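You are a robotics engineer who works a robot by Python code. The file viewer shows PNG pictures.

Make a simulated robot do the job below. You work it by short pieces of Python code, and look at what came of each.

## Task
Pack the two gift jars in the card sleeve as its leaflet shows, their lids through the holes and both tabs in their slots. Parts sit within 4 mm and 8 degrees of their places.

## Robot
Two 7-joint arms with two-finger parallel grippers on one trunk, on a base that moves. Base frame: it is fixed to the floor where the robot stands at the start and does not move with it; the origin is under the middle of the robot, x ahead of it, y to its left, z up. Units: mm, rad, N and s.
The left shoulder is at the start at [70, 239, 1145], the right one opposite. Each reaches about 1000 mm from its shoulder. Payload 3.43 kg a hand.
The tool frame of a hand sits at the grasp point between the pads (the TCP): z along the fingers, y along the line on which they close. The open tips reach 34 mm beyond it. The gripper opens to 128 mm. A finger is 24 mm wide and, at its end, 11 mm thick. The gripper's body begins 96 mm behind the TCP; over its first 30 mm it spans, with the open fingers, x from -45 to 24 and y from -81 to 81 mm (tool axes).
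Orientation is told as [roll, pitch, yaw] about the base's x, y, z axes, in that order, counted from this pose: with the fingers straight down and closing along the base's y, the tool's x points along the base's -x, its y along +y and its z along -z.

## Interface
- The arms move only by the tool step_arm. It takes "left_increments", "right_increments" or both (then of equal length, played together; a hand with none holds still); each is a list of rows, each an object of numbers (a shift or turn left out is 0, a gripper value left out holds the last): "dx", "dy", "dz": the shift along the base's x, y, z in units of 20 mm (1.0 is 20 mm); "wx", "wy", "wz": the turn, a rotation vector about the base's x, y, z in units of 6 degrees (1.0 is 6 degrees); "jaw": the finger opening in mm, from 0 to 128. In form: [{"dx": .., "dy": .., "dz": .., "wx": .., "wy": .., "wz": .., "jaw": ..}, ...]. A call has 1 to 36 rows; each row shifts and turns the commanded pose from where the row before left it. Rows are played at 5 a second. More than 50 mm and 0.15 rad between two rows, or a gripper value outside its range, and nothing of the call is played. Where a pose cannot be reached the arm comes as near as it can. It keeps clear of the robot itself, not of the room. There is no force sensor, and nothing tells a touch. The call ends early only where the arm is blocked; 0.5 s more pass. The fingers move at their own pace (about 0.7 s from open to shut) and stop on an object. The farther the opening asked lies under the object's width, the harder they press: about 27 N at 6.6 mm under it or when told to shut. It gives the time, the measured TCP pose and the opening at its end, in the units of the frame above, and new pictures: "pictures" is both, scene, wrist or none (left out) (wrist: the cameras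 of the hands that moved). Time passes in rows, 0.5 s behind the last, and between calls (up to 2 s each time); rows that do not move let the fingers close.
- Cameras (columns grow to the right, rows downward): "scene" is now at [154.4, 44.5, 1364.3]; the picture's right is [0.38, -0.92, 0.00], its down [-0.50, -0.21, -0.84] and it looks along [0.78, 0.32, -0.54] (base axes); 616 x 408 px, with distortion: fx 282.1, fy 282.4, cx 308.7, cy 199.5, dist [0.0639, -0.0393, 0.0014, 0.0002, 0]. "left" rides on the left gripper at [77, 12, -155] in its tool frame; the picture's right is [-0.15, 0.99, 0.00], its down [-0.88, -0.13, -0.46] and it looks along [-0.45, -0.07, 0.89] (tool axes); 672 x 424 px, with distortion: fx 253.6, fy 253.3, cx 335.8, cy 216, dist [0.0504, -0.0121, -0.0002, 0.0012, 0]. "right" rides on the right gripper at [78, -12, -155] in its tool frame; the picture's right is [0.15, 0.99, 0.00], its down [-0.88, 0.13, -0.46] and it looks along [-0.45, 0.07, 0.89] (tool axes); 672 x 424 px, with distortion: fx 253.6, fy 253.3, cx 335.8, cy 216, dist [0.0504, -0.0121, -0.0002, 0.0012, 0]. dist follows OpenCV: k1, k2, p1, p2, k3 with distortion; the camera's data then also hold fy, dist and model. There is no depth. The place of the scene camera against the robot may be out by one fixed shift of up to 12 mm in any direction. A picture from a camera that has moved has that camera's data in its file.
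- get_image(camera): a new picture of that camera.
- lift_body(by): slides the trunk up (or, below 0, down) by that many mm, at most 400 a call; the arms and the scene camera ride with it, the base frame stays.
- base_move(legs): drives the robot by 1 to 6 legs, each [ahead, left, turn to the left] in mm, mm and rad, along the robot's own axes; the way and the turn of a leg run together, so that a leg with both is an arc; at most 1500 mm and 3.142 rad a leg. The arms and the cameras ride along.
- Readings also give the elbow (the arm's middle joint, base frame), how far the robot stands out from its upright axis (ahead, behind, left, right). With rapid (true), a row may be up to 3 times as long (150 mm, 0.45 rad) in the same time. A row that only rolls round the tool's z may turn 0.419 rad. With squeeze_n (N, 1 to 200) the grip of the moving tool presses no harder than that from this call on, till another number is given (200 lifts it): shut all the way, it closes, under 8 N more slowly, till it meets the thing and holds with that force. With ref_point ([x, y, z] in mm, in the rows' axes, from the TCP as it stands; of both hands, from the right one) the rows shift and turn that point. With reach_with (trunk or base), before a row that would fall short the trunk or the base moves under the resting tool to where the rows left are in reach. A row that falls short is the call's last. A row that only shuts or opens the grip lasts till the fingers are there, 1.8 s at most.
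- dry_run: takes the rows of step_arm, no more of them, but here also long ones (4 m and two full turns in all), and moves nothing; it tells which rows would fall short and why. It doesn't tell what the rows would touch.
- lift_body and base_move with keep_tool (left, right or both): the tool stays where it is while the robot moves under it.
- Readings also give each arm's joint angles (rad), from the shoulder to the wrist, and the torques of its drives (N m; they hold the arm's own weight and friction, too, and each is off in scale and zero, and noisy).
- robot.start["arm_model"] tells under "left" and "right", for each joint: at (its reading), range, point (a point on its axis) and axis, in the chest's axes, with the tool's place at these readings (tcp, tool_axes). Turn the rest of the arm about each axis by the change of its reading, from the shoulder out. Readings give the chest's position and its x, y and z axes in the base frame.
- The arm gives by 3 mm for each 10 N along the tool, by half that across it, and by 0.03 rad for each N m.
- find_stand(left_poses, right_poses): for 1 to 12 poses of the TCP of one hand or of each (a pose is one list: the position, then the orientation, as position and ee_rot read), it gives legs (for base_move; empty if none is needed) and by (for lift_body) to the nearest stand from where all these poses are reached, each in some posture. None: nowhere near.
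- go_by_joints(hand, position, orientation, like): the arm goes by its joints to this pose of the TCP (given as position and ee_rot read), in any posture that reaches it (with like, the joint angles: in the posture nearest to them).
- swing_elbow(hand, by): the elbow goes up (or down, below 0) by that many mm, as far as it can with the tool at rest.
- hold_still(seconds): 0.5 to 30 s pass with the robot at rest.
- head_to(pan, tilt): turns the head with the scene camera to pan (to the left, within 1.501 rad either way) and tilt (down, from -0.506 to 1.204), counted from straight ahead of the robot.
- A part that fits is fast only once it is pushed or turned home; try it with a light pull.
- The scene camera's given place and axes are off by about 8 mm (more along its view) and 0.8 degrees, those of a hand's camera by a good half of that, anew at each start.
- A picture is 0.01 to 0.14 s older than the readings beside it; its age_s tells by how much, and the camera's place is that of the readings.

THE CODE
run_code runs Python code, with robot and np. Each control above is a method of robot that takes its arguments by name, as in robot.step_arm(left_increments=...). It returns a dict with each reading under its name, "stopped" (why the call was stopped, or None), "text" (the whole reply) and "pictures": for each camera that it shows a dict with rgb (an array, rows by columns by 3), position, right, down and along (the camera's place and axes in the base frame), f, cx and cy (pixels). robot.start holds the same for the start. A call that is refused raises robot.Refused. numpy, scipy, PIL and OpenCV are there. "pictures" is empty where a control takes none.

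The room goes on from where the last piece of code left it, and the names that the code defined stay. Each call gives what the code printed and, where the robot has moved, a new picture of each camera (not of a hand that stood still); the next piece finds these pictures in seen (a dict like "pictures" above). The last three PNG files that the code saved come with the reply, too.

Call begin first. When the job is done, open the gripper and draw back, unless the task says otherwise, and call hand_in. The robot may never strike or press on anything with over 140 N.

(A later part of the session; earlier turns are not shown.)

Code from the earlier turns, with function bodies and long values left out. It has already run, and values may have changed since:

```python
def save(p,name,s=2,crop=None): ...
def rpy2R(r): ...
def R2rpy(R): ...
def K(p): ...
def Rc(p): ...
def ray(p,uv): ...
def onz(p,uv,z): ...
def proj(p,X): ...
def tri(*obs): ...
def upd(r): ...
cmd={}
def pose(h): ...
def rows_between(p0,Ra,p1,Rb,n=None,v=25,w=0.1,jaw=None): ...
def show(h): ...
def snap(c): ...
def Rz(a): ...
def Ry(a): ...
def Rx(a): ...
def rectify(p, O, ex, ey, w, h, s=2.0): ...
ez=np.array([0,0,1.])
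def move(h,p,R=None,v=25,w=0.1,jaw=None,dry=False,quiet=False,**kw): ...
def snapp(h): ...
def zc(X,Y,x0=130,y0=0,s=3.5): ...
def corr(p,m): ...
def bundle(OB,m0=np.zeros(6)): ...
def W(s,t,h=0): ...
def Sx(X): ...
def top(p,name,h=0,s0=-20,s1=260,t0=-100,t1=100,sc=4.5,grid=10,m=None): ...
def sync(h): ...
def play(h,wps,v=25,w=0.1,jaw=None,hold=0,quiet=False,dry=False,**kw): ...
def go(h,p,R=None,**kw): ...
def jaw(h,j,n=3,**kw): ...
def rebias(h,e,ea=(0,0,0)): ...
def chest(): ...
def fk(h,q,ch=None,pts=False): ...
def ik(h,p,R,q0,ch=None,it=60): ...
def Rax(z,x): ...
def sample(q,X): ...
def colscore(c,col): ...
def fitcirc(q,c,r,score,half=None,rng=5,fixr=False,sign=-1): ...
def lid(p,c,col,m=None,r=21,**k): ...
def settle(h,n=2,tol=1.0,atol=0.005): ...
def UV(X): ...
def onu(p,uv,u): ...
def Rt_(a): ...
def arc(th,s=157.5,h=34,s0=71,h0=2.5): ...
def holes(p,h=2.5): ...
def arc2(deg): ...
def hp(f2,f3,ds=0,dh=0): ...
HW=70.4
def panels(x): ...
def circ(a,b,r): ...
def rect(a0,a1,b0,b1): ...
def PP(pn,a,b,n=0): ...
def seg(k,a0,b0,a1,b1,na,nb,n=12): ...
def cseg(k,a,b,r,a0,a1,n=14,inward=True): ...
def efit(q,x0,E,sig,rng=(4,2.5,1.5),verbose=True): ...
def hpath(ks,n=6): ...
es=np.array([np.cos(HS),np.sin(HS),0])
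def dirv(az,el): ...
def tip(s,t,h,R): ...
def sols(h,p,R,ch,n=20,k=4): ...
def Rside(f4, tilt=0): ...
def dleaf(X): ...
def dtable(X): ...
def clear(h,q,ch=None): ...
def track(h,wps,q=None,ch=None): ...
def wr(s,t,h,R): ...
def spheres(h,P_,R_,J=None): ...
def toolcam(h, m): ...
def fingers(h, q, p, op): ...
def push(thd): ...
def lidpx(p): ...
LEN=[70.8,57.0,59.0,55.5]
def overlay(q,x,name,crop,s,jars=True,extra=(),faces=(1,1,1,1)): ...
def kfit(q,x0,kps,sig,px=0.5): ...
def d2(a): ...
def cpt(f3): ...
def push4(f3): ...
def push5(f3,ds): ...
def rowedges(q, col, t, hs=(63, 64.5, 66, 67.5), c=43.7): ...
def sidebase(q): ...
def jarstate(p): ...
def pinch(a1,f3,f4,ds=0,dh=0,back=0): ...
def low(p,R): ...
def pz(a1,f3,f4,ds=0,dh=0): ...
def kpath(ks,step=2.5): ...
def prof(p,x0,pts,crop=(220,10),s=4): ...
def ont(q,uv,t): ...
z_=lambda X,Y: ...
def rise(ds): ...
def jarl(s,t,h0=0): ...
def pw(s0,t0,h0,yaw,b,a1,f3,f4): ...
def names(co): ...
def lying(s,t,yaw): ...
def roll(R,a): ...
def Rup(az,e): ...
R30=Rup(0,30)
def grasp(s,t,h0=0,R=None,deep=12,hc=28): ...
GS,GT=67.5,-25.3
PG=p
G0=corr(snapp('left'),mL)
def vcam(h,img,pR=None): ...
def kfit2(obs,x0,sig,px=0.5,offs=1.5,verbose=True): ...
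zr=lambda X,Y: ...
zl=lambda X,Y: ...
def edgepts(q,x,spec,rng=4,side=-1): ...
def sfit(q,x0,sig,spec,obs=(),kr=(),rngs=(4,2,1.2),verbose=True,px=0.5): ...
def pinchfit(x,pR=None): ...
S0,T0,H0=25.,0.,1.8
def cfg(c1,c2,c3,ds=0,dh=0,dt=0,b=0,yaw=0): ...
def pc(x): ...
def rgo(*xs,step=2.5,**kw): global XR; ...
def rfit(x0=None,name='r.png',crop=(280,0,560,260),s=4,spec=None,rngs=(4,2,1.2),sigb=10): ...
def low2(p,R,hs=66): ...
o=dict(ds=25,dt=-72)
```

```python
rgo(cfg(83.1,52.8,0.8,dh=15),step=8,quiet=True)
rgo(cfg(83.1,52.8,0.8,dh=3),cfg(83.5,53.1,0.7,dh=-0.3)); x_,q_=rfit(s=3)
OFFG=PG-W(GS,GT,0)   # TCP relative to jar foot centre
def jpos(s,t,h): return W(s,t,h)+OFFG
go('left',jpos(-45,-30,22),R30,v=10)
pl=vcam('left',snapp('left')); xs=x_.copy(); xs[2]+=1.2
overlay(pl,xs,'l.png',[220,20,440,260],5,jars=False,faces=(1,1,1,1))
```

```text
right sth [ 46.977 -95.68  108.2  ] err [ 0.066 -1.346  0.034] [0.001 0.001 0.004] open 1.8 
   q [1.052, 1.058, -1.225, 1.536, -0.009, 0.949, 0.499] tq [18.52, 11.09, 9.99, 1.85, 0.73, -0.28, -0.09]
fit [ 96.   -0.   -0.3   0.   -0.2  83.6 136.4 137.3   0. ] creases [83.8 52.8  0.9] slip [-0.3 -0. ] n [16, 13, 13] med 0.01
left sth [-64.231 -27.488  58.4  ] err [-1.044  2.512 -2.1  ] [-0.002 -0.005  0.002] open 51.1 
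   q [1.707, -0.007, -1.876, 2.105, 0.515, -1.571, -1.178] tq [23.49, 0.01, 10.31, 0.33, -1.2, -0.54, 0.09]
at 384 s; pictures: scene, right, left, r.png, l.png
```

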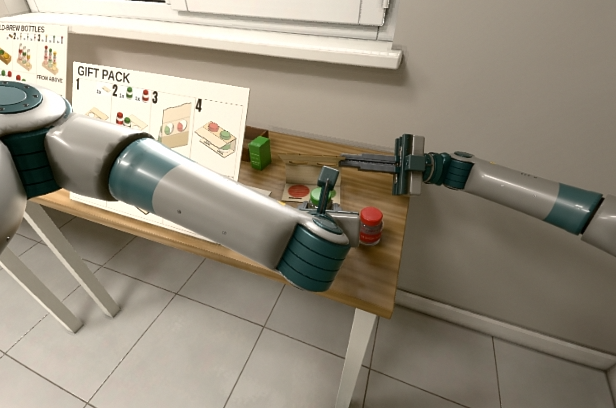

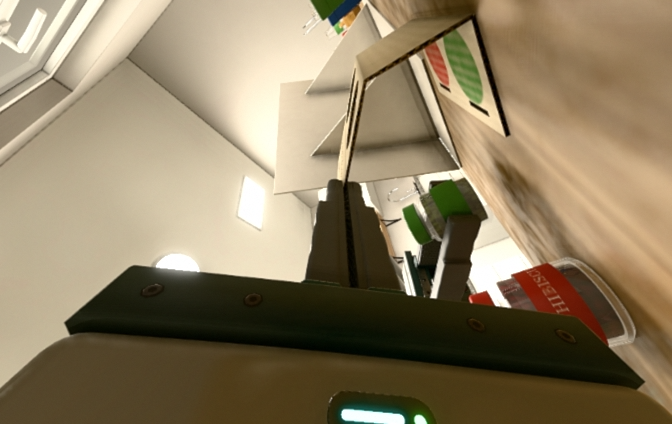

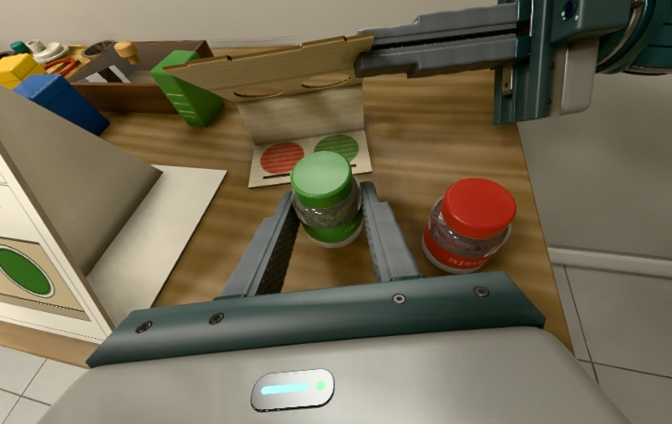

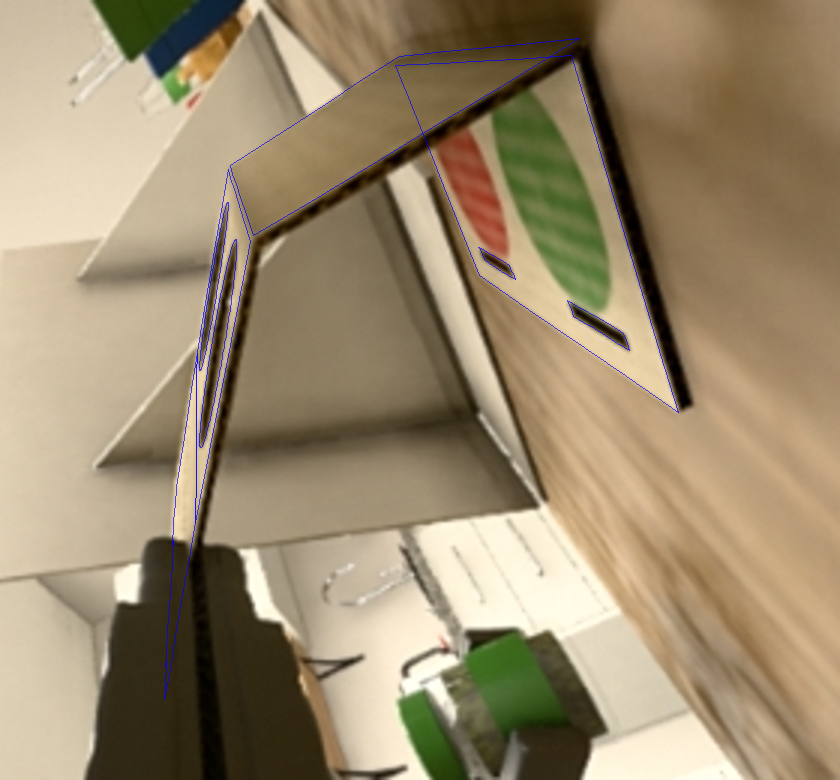

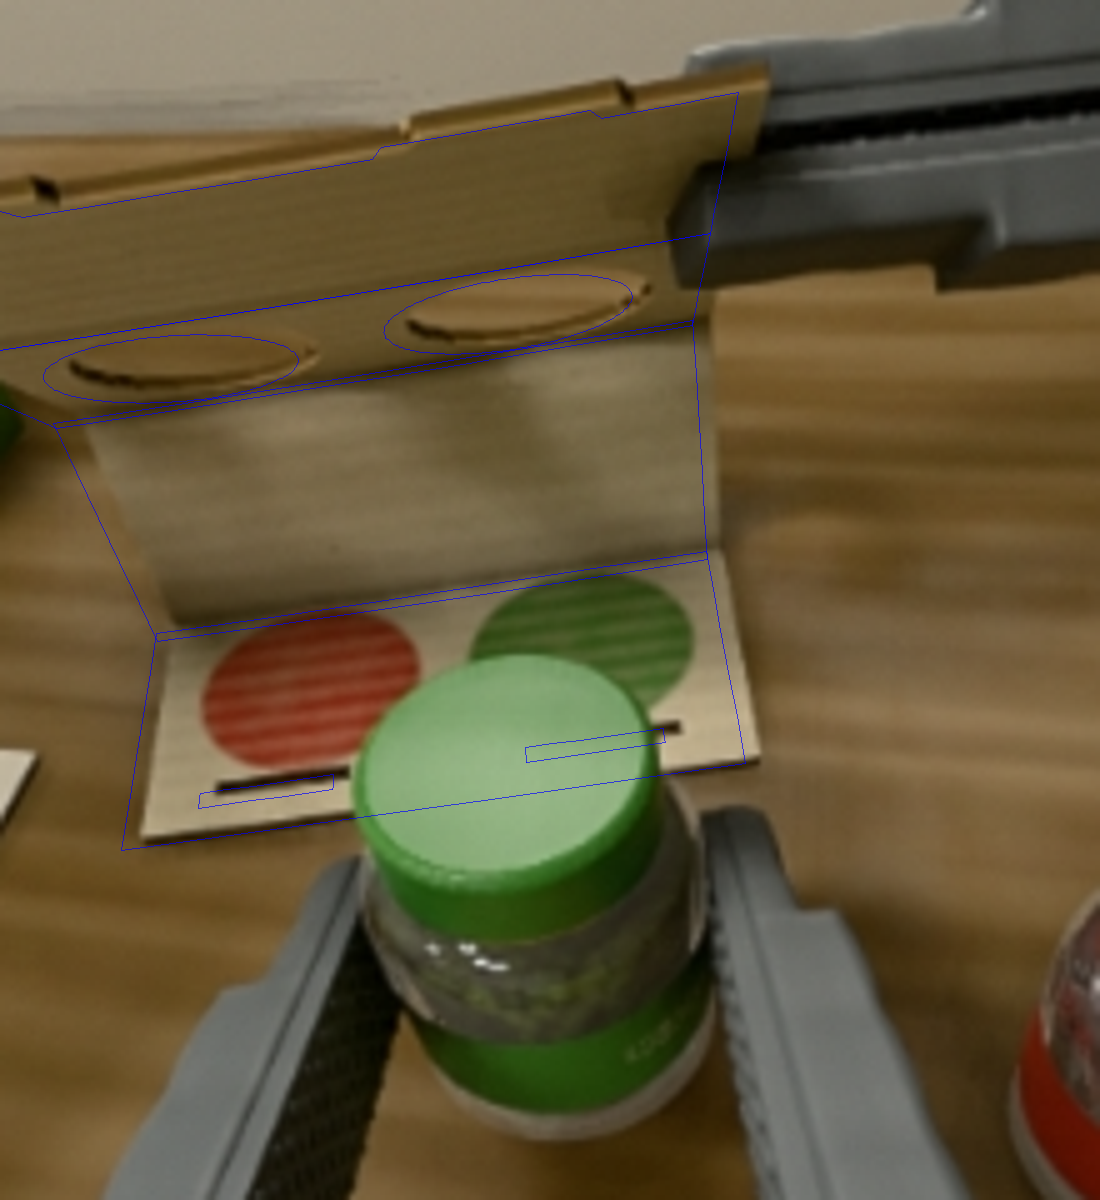

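```python
zl=lambda X,Y:zc(X,Y,220,20,5)
kl=[((0,0,HW,1.5),zl(140,836)),((0,0,-HW,1.5),zl(760,755)),((0,41.5,33.2,1.5),zl(313,687)),((0,11.75,53.7,1.5),zl(218,787)),((0,11.75,-53.7,1.5),zl(680,727)),((1,1.3,HW,1.5),zl(172,628)),((1,1.3,-HW,1.5),zl(720,550))]
xs[2]=1.5
xl=kfit2([(pl,kl)],xs,np.array([10,10,2,3,.01,.01,.01,.01,.01]))
def dots(x,sd=41.5):
    pn=panels(x); return [Sx(PP(pn[0],sd,t,1.5)) for t in (33.2,-33.2)]
print(dots(xl))
dg=dots(xl)[1]
go('left',jpos(dg[0]-45,dg[1],10),R30,v=8)
pl=vcam('left',snapp('left')); overlay(pl,xl,'l.png',[220,40,440,280],5,jars=False,faces=(1,1,1,1),extra=jarl(dg[0]-45,dg[1],10))
x_,q_=rfit(name=None); overlay(q_,x_,'r.png',[330,0,560,230],5,jars=False,faces=(1,-1,-1,-1),extra=jarl(S0+41.5-45,T0-33.2,8.5))
```

```text
x [ 99.2  -4.1  -0.1  -0.5  -0.2  83.6 136.4 137.3   0. ] 
sd [0.9 0.4 0.8 0.3 0.  0.  0.  0.  0. ] 
res [ 0.1  0.3 -0.   0.  -0.5 -0.2 -0.2  0.4 -0.3 -0.1  0.4 -0.1  0.4 -0.3]
[array([70.168, 29.296,  1.484]), array([ 69.614, -37.101,   1.484])]
left sth [  6.489 -37.711  47.3  ] err [ 0.061 -0.609 -1.2  ] [-0.004 -0.003  0.002] open 51.1 
   q [1.684, -0.03, -1.887, 1.878, 0.504, -1.396, -1.272] tq [25.06, -0.66, 10.98, 0.4, -1.13, -0.37, -0.06]
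fit [ 96.3  -0.    0.    0.   -0.3  83.7 136.8 137.3   0. ] creases [84.  53.1  0.5] slip [-0.2 -0. ] n [16, 13, 13] med 0.04
at 386 s; pictures: scene, left, l.png, r.png
```

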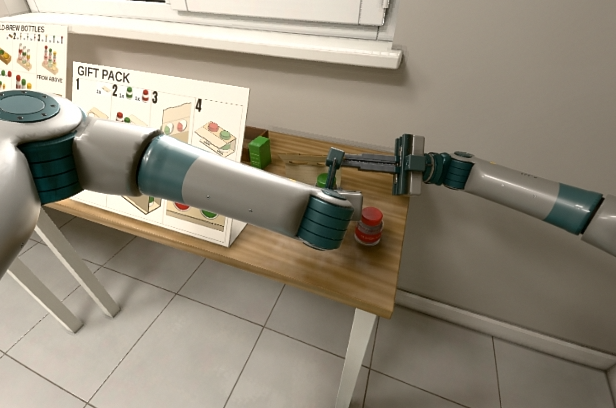

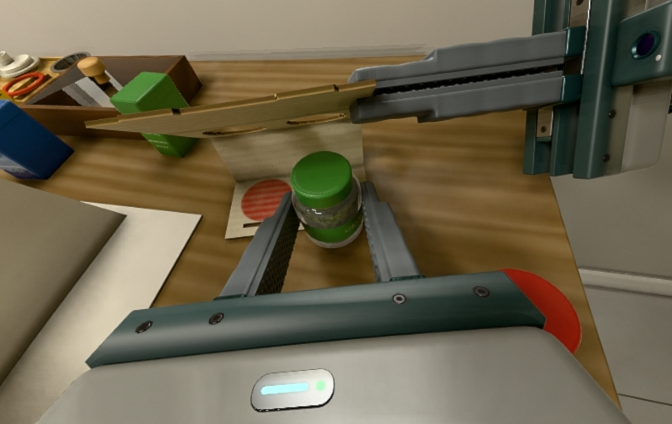

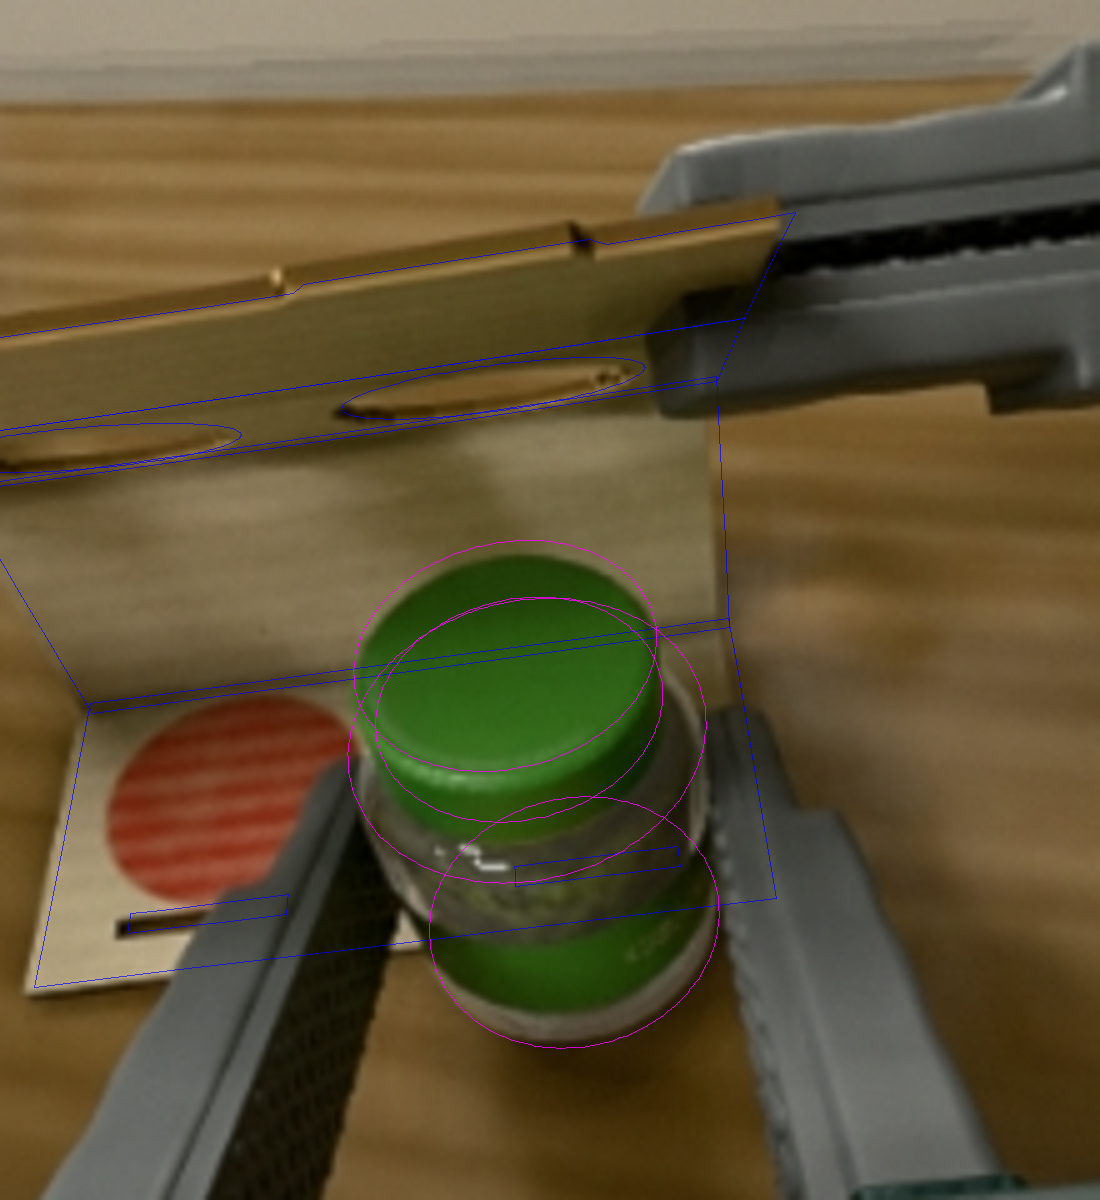

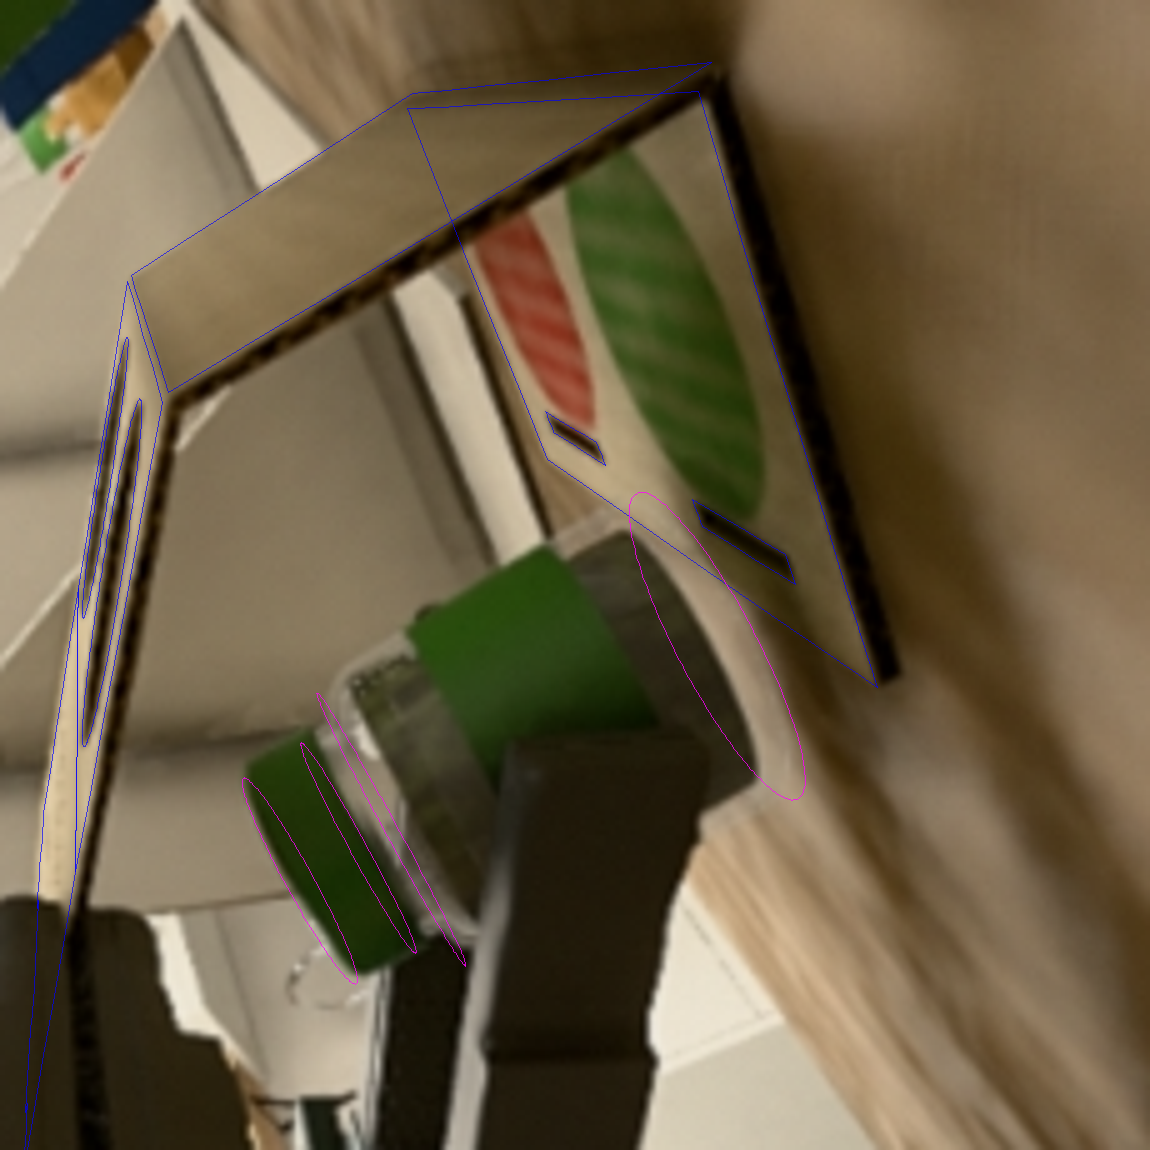

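```python
JP=np.array([dg[0]-2.5,-35.2,6.5])
go('left',jpos(JP[0]-20,JP[1],8),R30,v=5,quiet=True)
go('left',jpos(*JP),R30,v=4)
pl=vcam('left',snapp('left')); xl2=xl.copy(); xl2[1]+=2
overlay(pl,xl2,'l.png',[200,90,420,300],5,jars=False,faces=(1,1,1,1),extra=jarl(*JP))
x_,q_=rfit(name=None); overlay(q_,x_,'r.png',[340,0,530,160],6,jars=False,faces=(1,-1,-1,-1),extra=jarl(x_[0]-LEN[0]+41.5,T0-33.2,x_[2]+1.5+3.5))
```

```text
left sth [ 48.856 -35.191  43.9  ] err [-0.072  0.009 -1.1  ] [-0.004 -0.003  0.002] open 51.1 
   q [1.672, -0.04, -1.888, 1.742, 0.511, -1.29, -1.333] tq [27.11, 0.82, 10.69, 0.44, -1.14, -0.35, -0.02]
fit [ 96.4  -0.    0.1   0.   -0.1  83.6 137.  137.3   0. ] creases [83.7 53.5  0.3] slip [-0.4  0. ] n [16, 13, 13] med 0.12
at 390 s; pictures: scene, left, l.png, r.png
```

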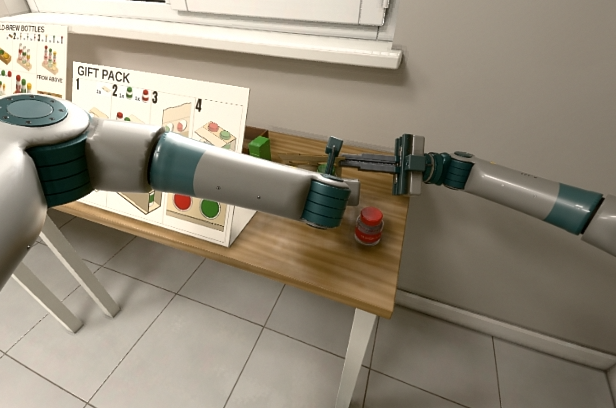

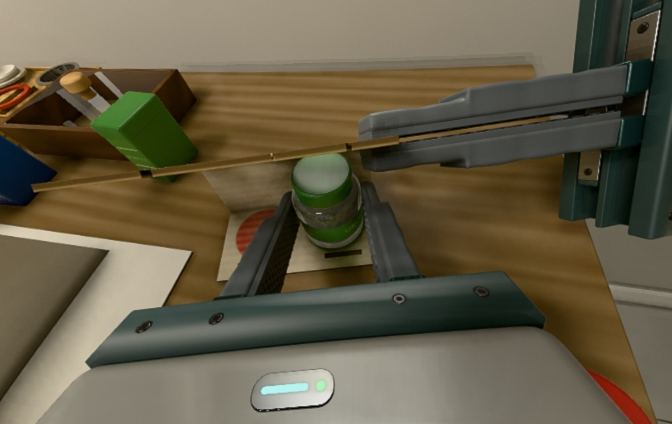

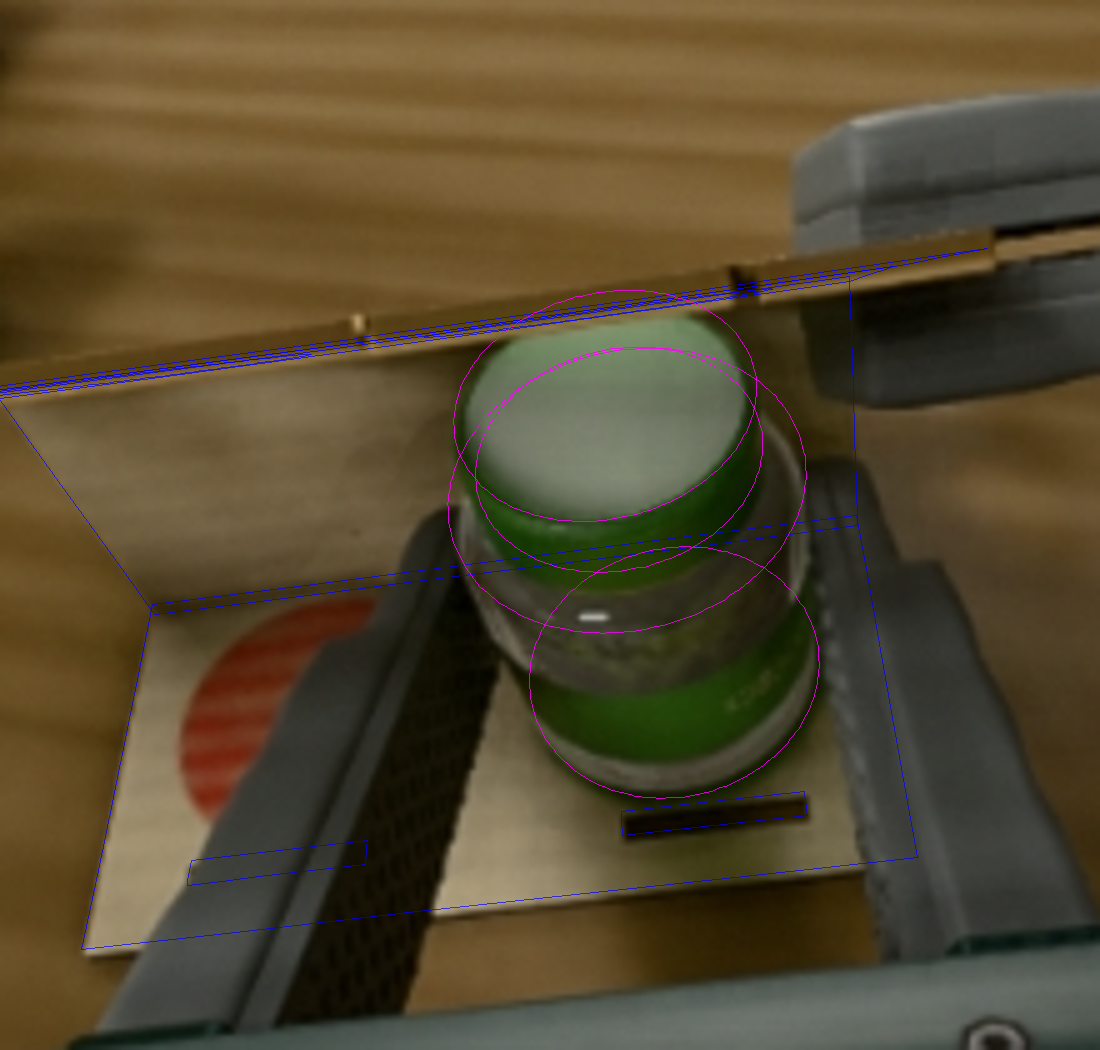

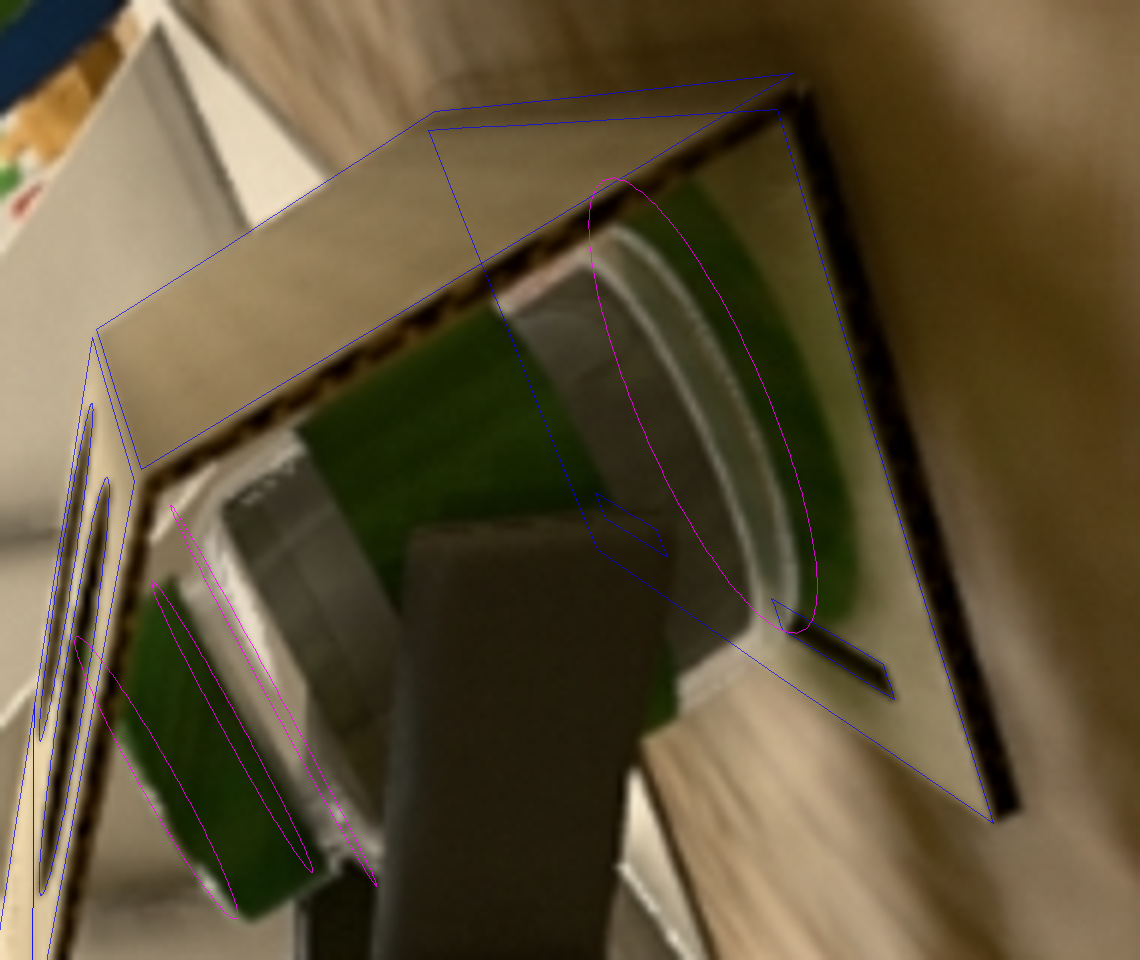

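```python
JP[0]+=0.7
for hh in (4,2.5,1.3):
    go('left',jpos(JP[0],JP[1],hh),R30,v=1.5)
x_,q_=rfit(name=None); overlay(q_,x_,'r.png',[340,0,530,160],6,jars=False,faces=(1,-1,-1,-1),extra=jarl(x_[0]-LEN[0]+41.5,T0-33.2,x_[2]+1.5))
pl=vcam('left',snapp('left')); overlay(pl,xl2,'l.png',[260,130,400,290],6,jars=False,faces=(1,1,1,1),extra=jarl(dg[0],-35.1,1.5))
```

```text
left sth [ 48.396 -34.804  44.   ] err [-1.231  0.396  1.5  ] [-0.003 -0.005  0.001] open 51.1 
   q [1.67, -0.04, -1.89, 1.74, 0.508, -1.288, -1.333] tq [26.58, 0.47, 10.52, 0.25, -1.18, -0.41, 0.04]
left sth [ 47.478 -34.032  41.8  ] err [-2.149  1.168  0.8  ] [-0.003 -0.004 -0.   ] open 51.1 
   q [1.667, -0.042, -1.892, 1.738, 0.506, -1.288, -1.332] tq [26.13, -0.68, 10.47, 0.25, -1.27, -0.45, 0.0]
left sth [ 49.423 -34.361  39.7  ] err [-0.205  0.839 -0.1  ] [-0.003 -0.005  0.001] open 51.1 
   q [1.665, -0.044, -1.894, 1.735, 0.503, -1.288, -1.332] tq [24.74, 0.45, 10.22, 0.15, -0.87, -0.32, 0.03]
fit [ 96.5  -0.    0.    0.   -0.1  83.7 136.9 137.3   0. ] creases [83.8 53.2  0.4] slip [-0.3 -0. ] n [16, 13, 13] med 0.15
at 391 s; pictures: scene, left, r.png, l.png
```

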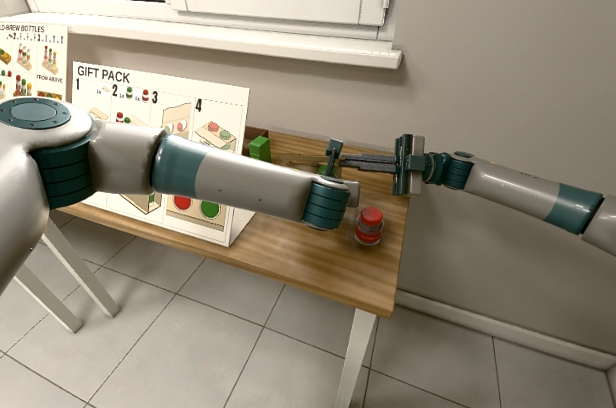

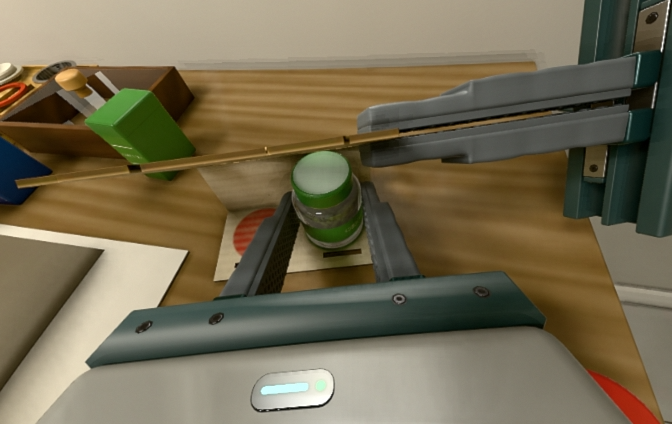

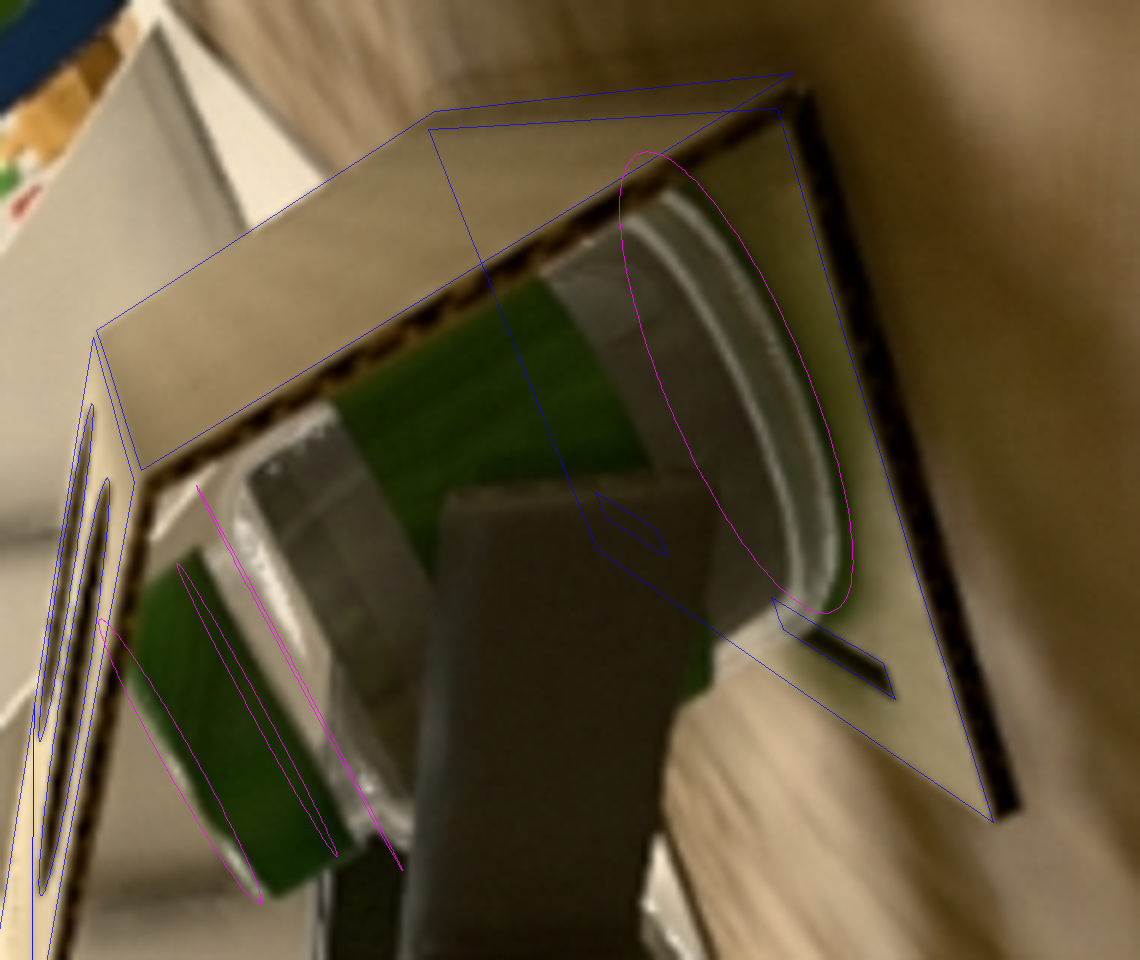

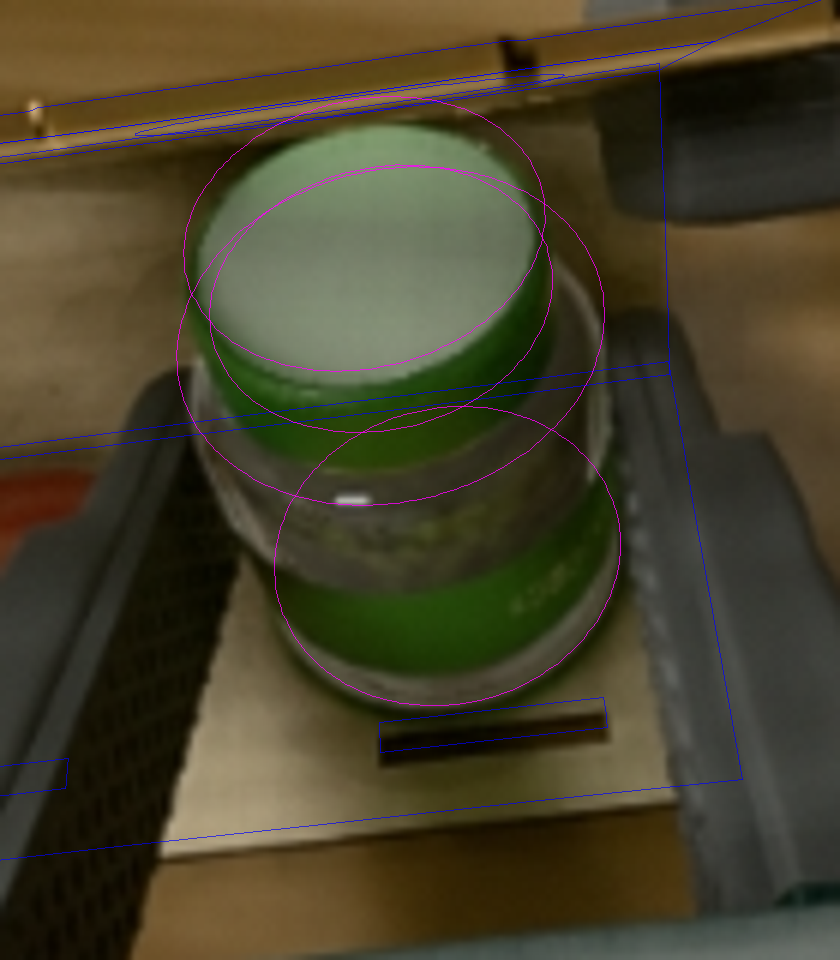

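```python
jaw('left',55,3); jaw('left',64,3)
p,_=cmd['left']
play('left',[(p-30*es+6*ez,R30),(p-75*es+40*ez,R30)],v=8)
LG=vcam('left',snapp('left')); overlay(LG,xl2,'l.png',[220,60,420,240],5,jars=False,faces=(1,1,1,1),extra=jarl(dg[0],-35.1,1.5))
x_,q_=rfit(name=None); overlay(q_,x_,'r.png',[340,0,530,160],5,jars=False,faces=(1,-1,-1,-1),extra=jarl(x_[0]-LEN[0]+41.5,T0-33.2,x_[2]+1.5))
pg,_=grasp(-70,-129,deep=13)
wp=[(W(-140,-50,125),R30),(pg-75*R30[:,2]+20*ez,R30),(pg-50*R30[:,2],R30),(pg,R30)]
track('left',wp)
```

```text
opening 55.1
opening 64.2
left sth [-26.296 -33.655  78.9  ] err [-0.923  1.545 -0.9  ] [-0.003 -0.001  0.001] open 64.2 
   q [1.731, -0.01, -1.841, 1.99, 0.557, -1.478, -1.258] tq [25.05, 1.28, 10.19, 1.05, -0.8, -0.52, 0.02]
fit [ 96.5   0.    0.    0.   -0.1  83.8 137.  137.3   0. ] creases [83.9 53.2  0.3] slip [-0.3  0. ] n [16, 13, 13] med 0.07
[ 1.8  -0.06 -1.73  2.28  0.7  -1.78 -1.1 ] err 0.000 elbow [-240.  258.  335.] wrist [-344.  -50.  243.] leaf/table/wall [110.  98. 343.]
[ 1.75 -0.28 -1.75  2.15  0.69 -1.84 -1.05] err 0.000 elbow [-229.  169.  309.] wrist [-358. -129.  214.] leaf/table/wall [147. 113. 425.]
[ 1.71 -0.27 -1.83  2.09  0.62 -1.77 -1.06] err 0.000 elbow [-226.  172.  290.] wrist [-336. -129.  181.] leaf/table/wall [152.  77. 405.]
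[ 1.68 -0.26 -1.89  1.97  0.56 -1.65 -1.1 ] err 0.000 elbow [-225.  180.  276.] wrist [-293. -129.  156.] leaf/table/wall [146.  50. 363.]
at 396 s; pictures: scene, left, l.png, r.png
```

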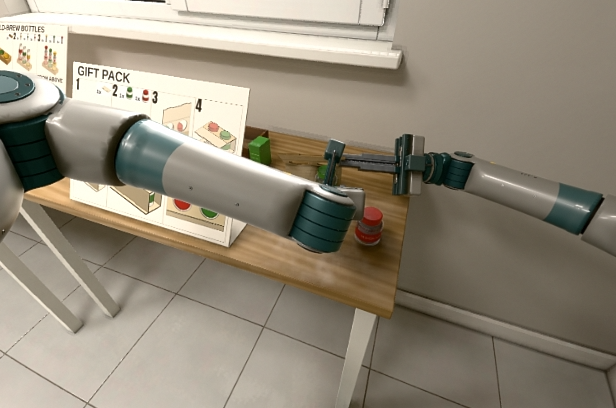

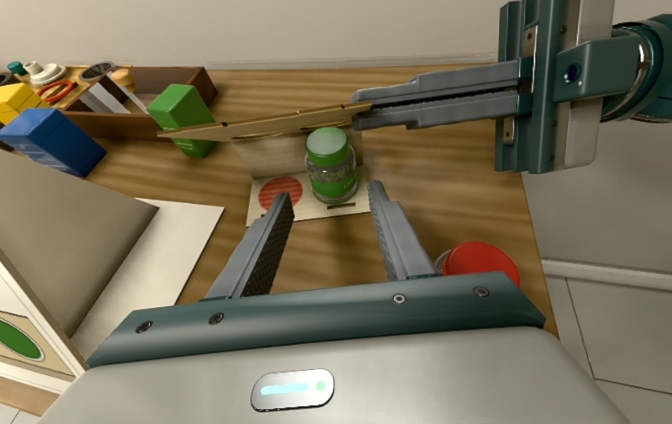

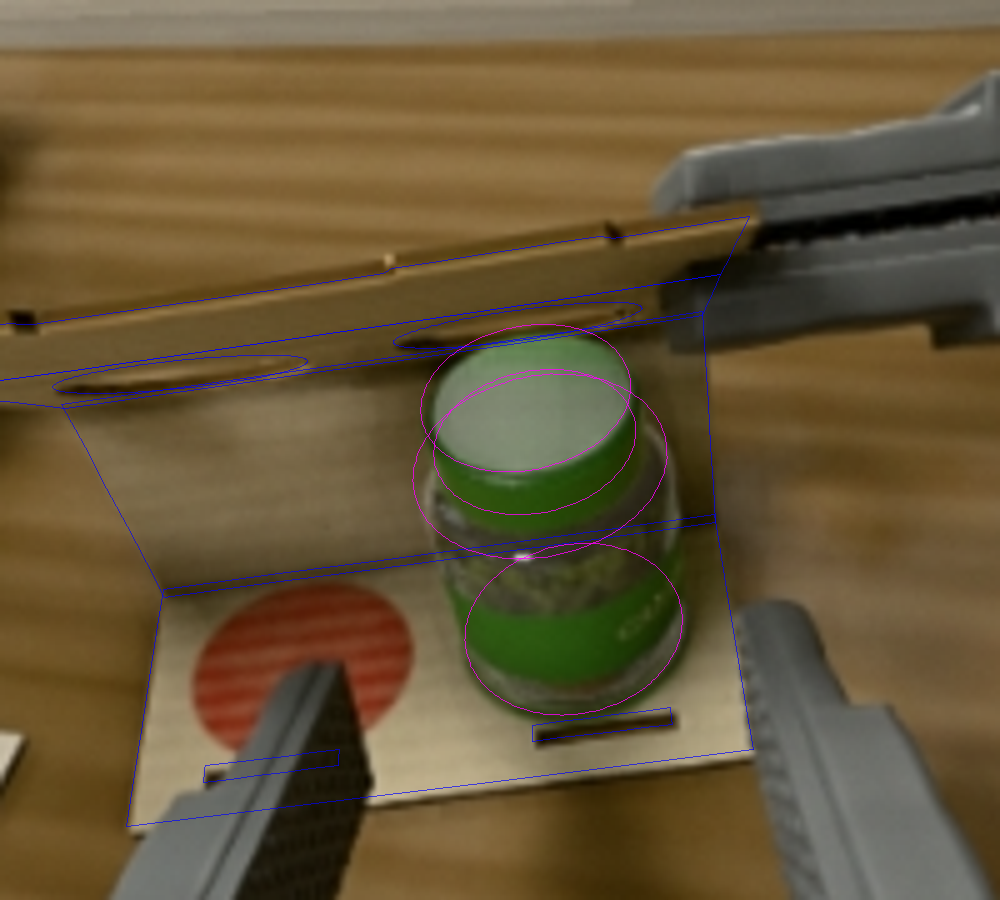

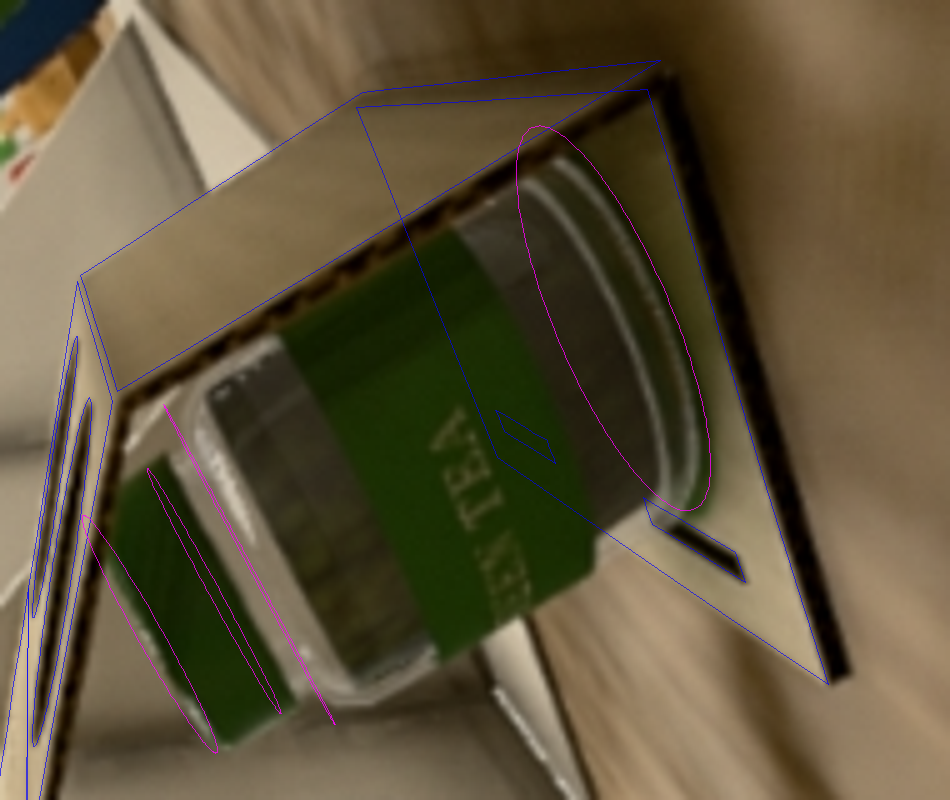

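```python
def jarl(s,t,h0=0):
    out=[]
    for r_,h in ((25,h0+1),(26,h0+47),(20.3,h0+66.5),(20.3,h0+55.5)):
        c=circ(s,t,r_); out.append([W(a,b,h) for a,b in c])
    return out
play('left',[(W(-90,-36,125),R30)]+wp[:3],v=15,jaw=72)
pl=vcam('left',snapp('left')); overlay(pl,None,'l.png',[250,100,420,260],6,extra=jarl(-70,-129))
pr=vcam('right',snapp('right')); overlay(pr,None,'r.png',[480,230,660,370],5,extra=jarl(-70,-129,-1.5))
overlay(vcam('left',G0,(PG+0.8*es+0.5*ez,R30)),None,'a.png',[250,100,420,260],5,extra=jarl(GS,GT))
```

```text
left sth [-131.819 -130.057   63.   ] err [-0.332 -1.057 -0.5  ] [-0.003 -0.001  0.001] open 72.1 
   q [1.719, -0.286, -1.827, 2.08, 0.632, -1.772, -1.045] tq [19.36, 1.07, 9.32, 1.33, -0.89, -0.58, 0.13]
at 400 s; pictures: scene, left, l.png, r.png, a.png
```

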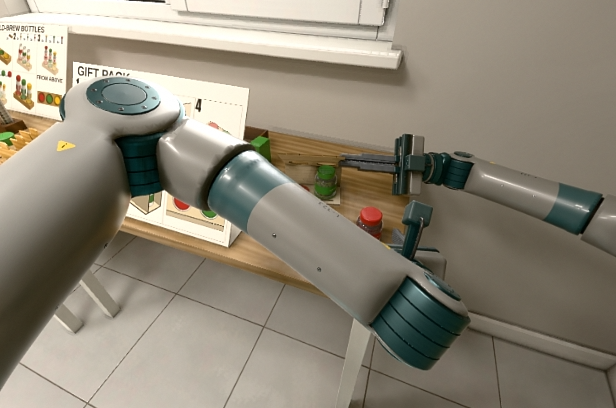

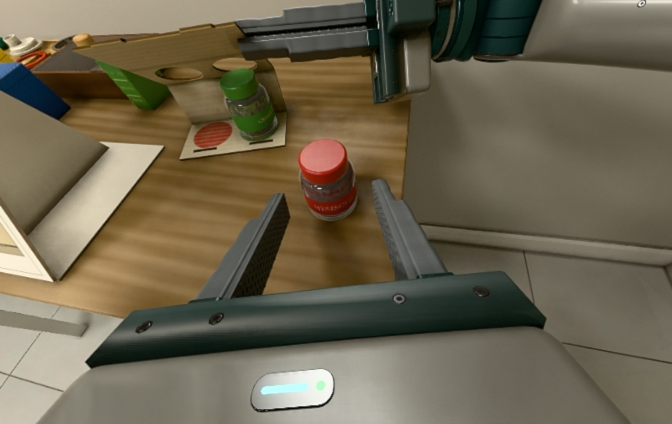

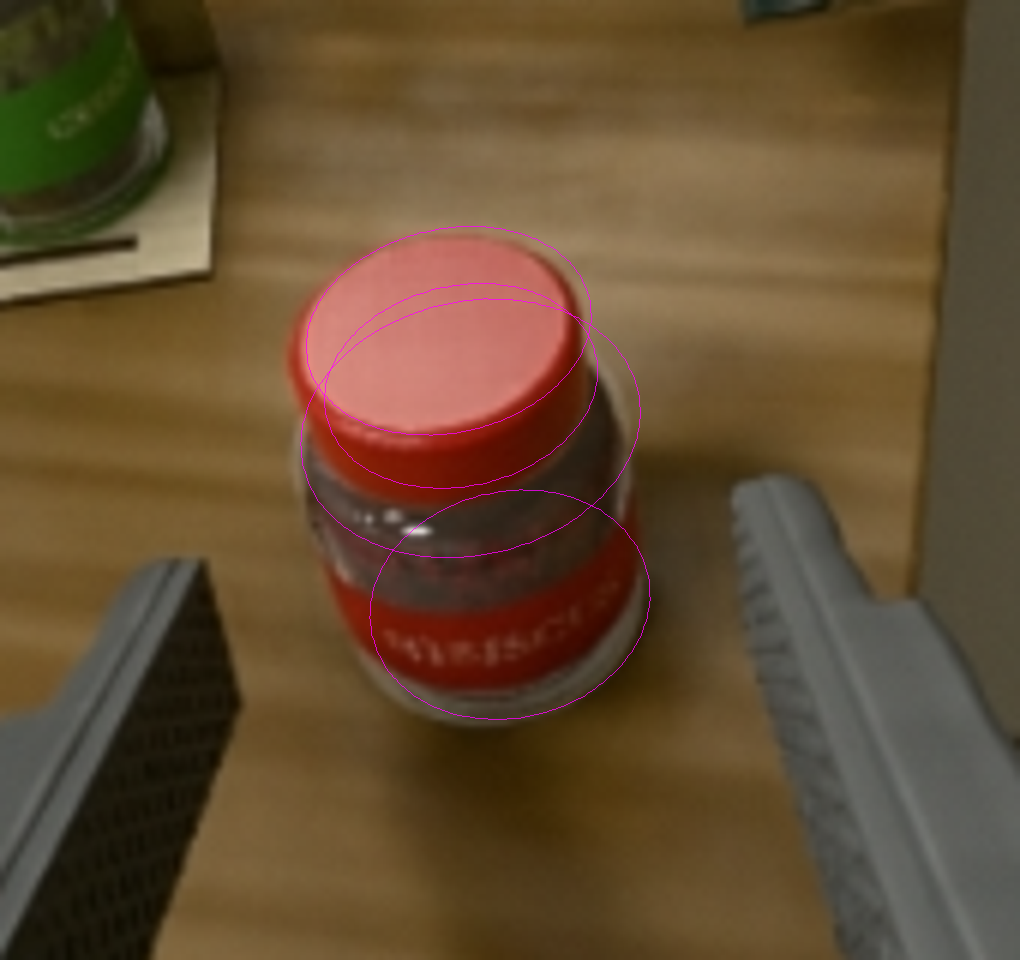

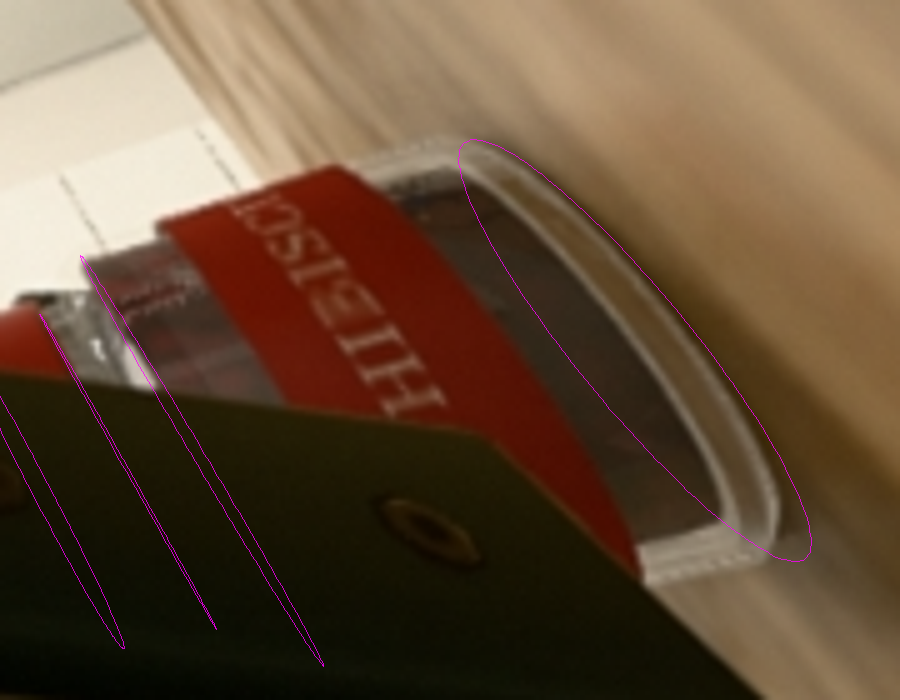

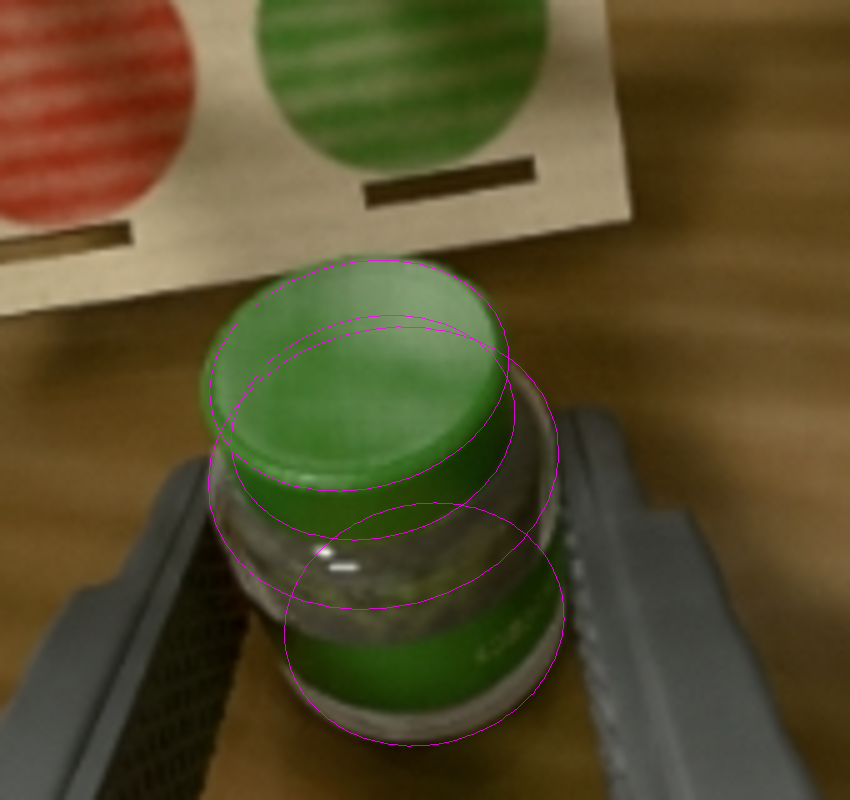

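```python
RS,RT=-71.8,-127.8
pg,_=grasp(RS,RT,deep=13)
go('left',pg+0.8*es+0.5*ez,R30,v=6)
jaw('left',58,3); jaw('left',0,8,squeeze_n=20)
R1_=vcam('left',snapp('left')); overlay(R1_,None,'a.png',[250,100,420,260],5,extra=jarl(RS,RT))
go('left',pg+25*ez,R30,v=6,quiet=True)
dr=np.array([dg[0]+0.5,-35.1+66.4])
play('left',[(jpos(-70,-60,40),R30),(jpos(-45,dr[1],22),R30),(jpos(dr[0]-50,dr[1],10),R30)],v=14)
pl=vcam('left',snapp('left')); overlay(pl,xl2,'l.png',[240,60,460,280],5,jars=False,faces=(1,1,1,1),extra=jarl(dr[0]-50,dr[1],10))
```

```text
left sth [ -90.295 -126.829   37.5  ] err [-1.108  0.971 -1.5  ] [-0.003  0.     0.001] open 72.1 
   q [1.689, -0.265, -1.887, 1.974, 0.572, -1.655, -1.087] tq [21.26, 1.23, 9.51, 0.74, -0.95, -0.53, 0.02]
opening 58.0
opening 50.3
left sth [ 0.895 29.586 47.6  ] err [-1.032 -1.714 -0.9  ] [-0.002  0.001 -0.001] open 50.3 
   q [1.728, 0.11, -1.948, 1.977, 0.475, -1.332, -1.251] tq [27.01, -0.25, 10.9, 0.34, -1.06, -0.51, 0.08]
at 411 s; pictures: scene, left, a.png, l.png
```

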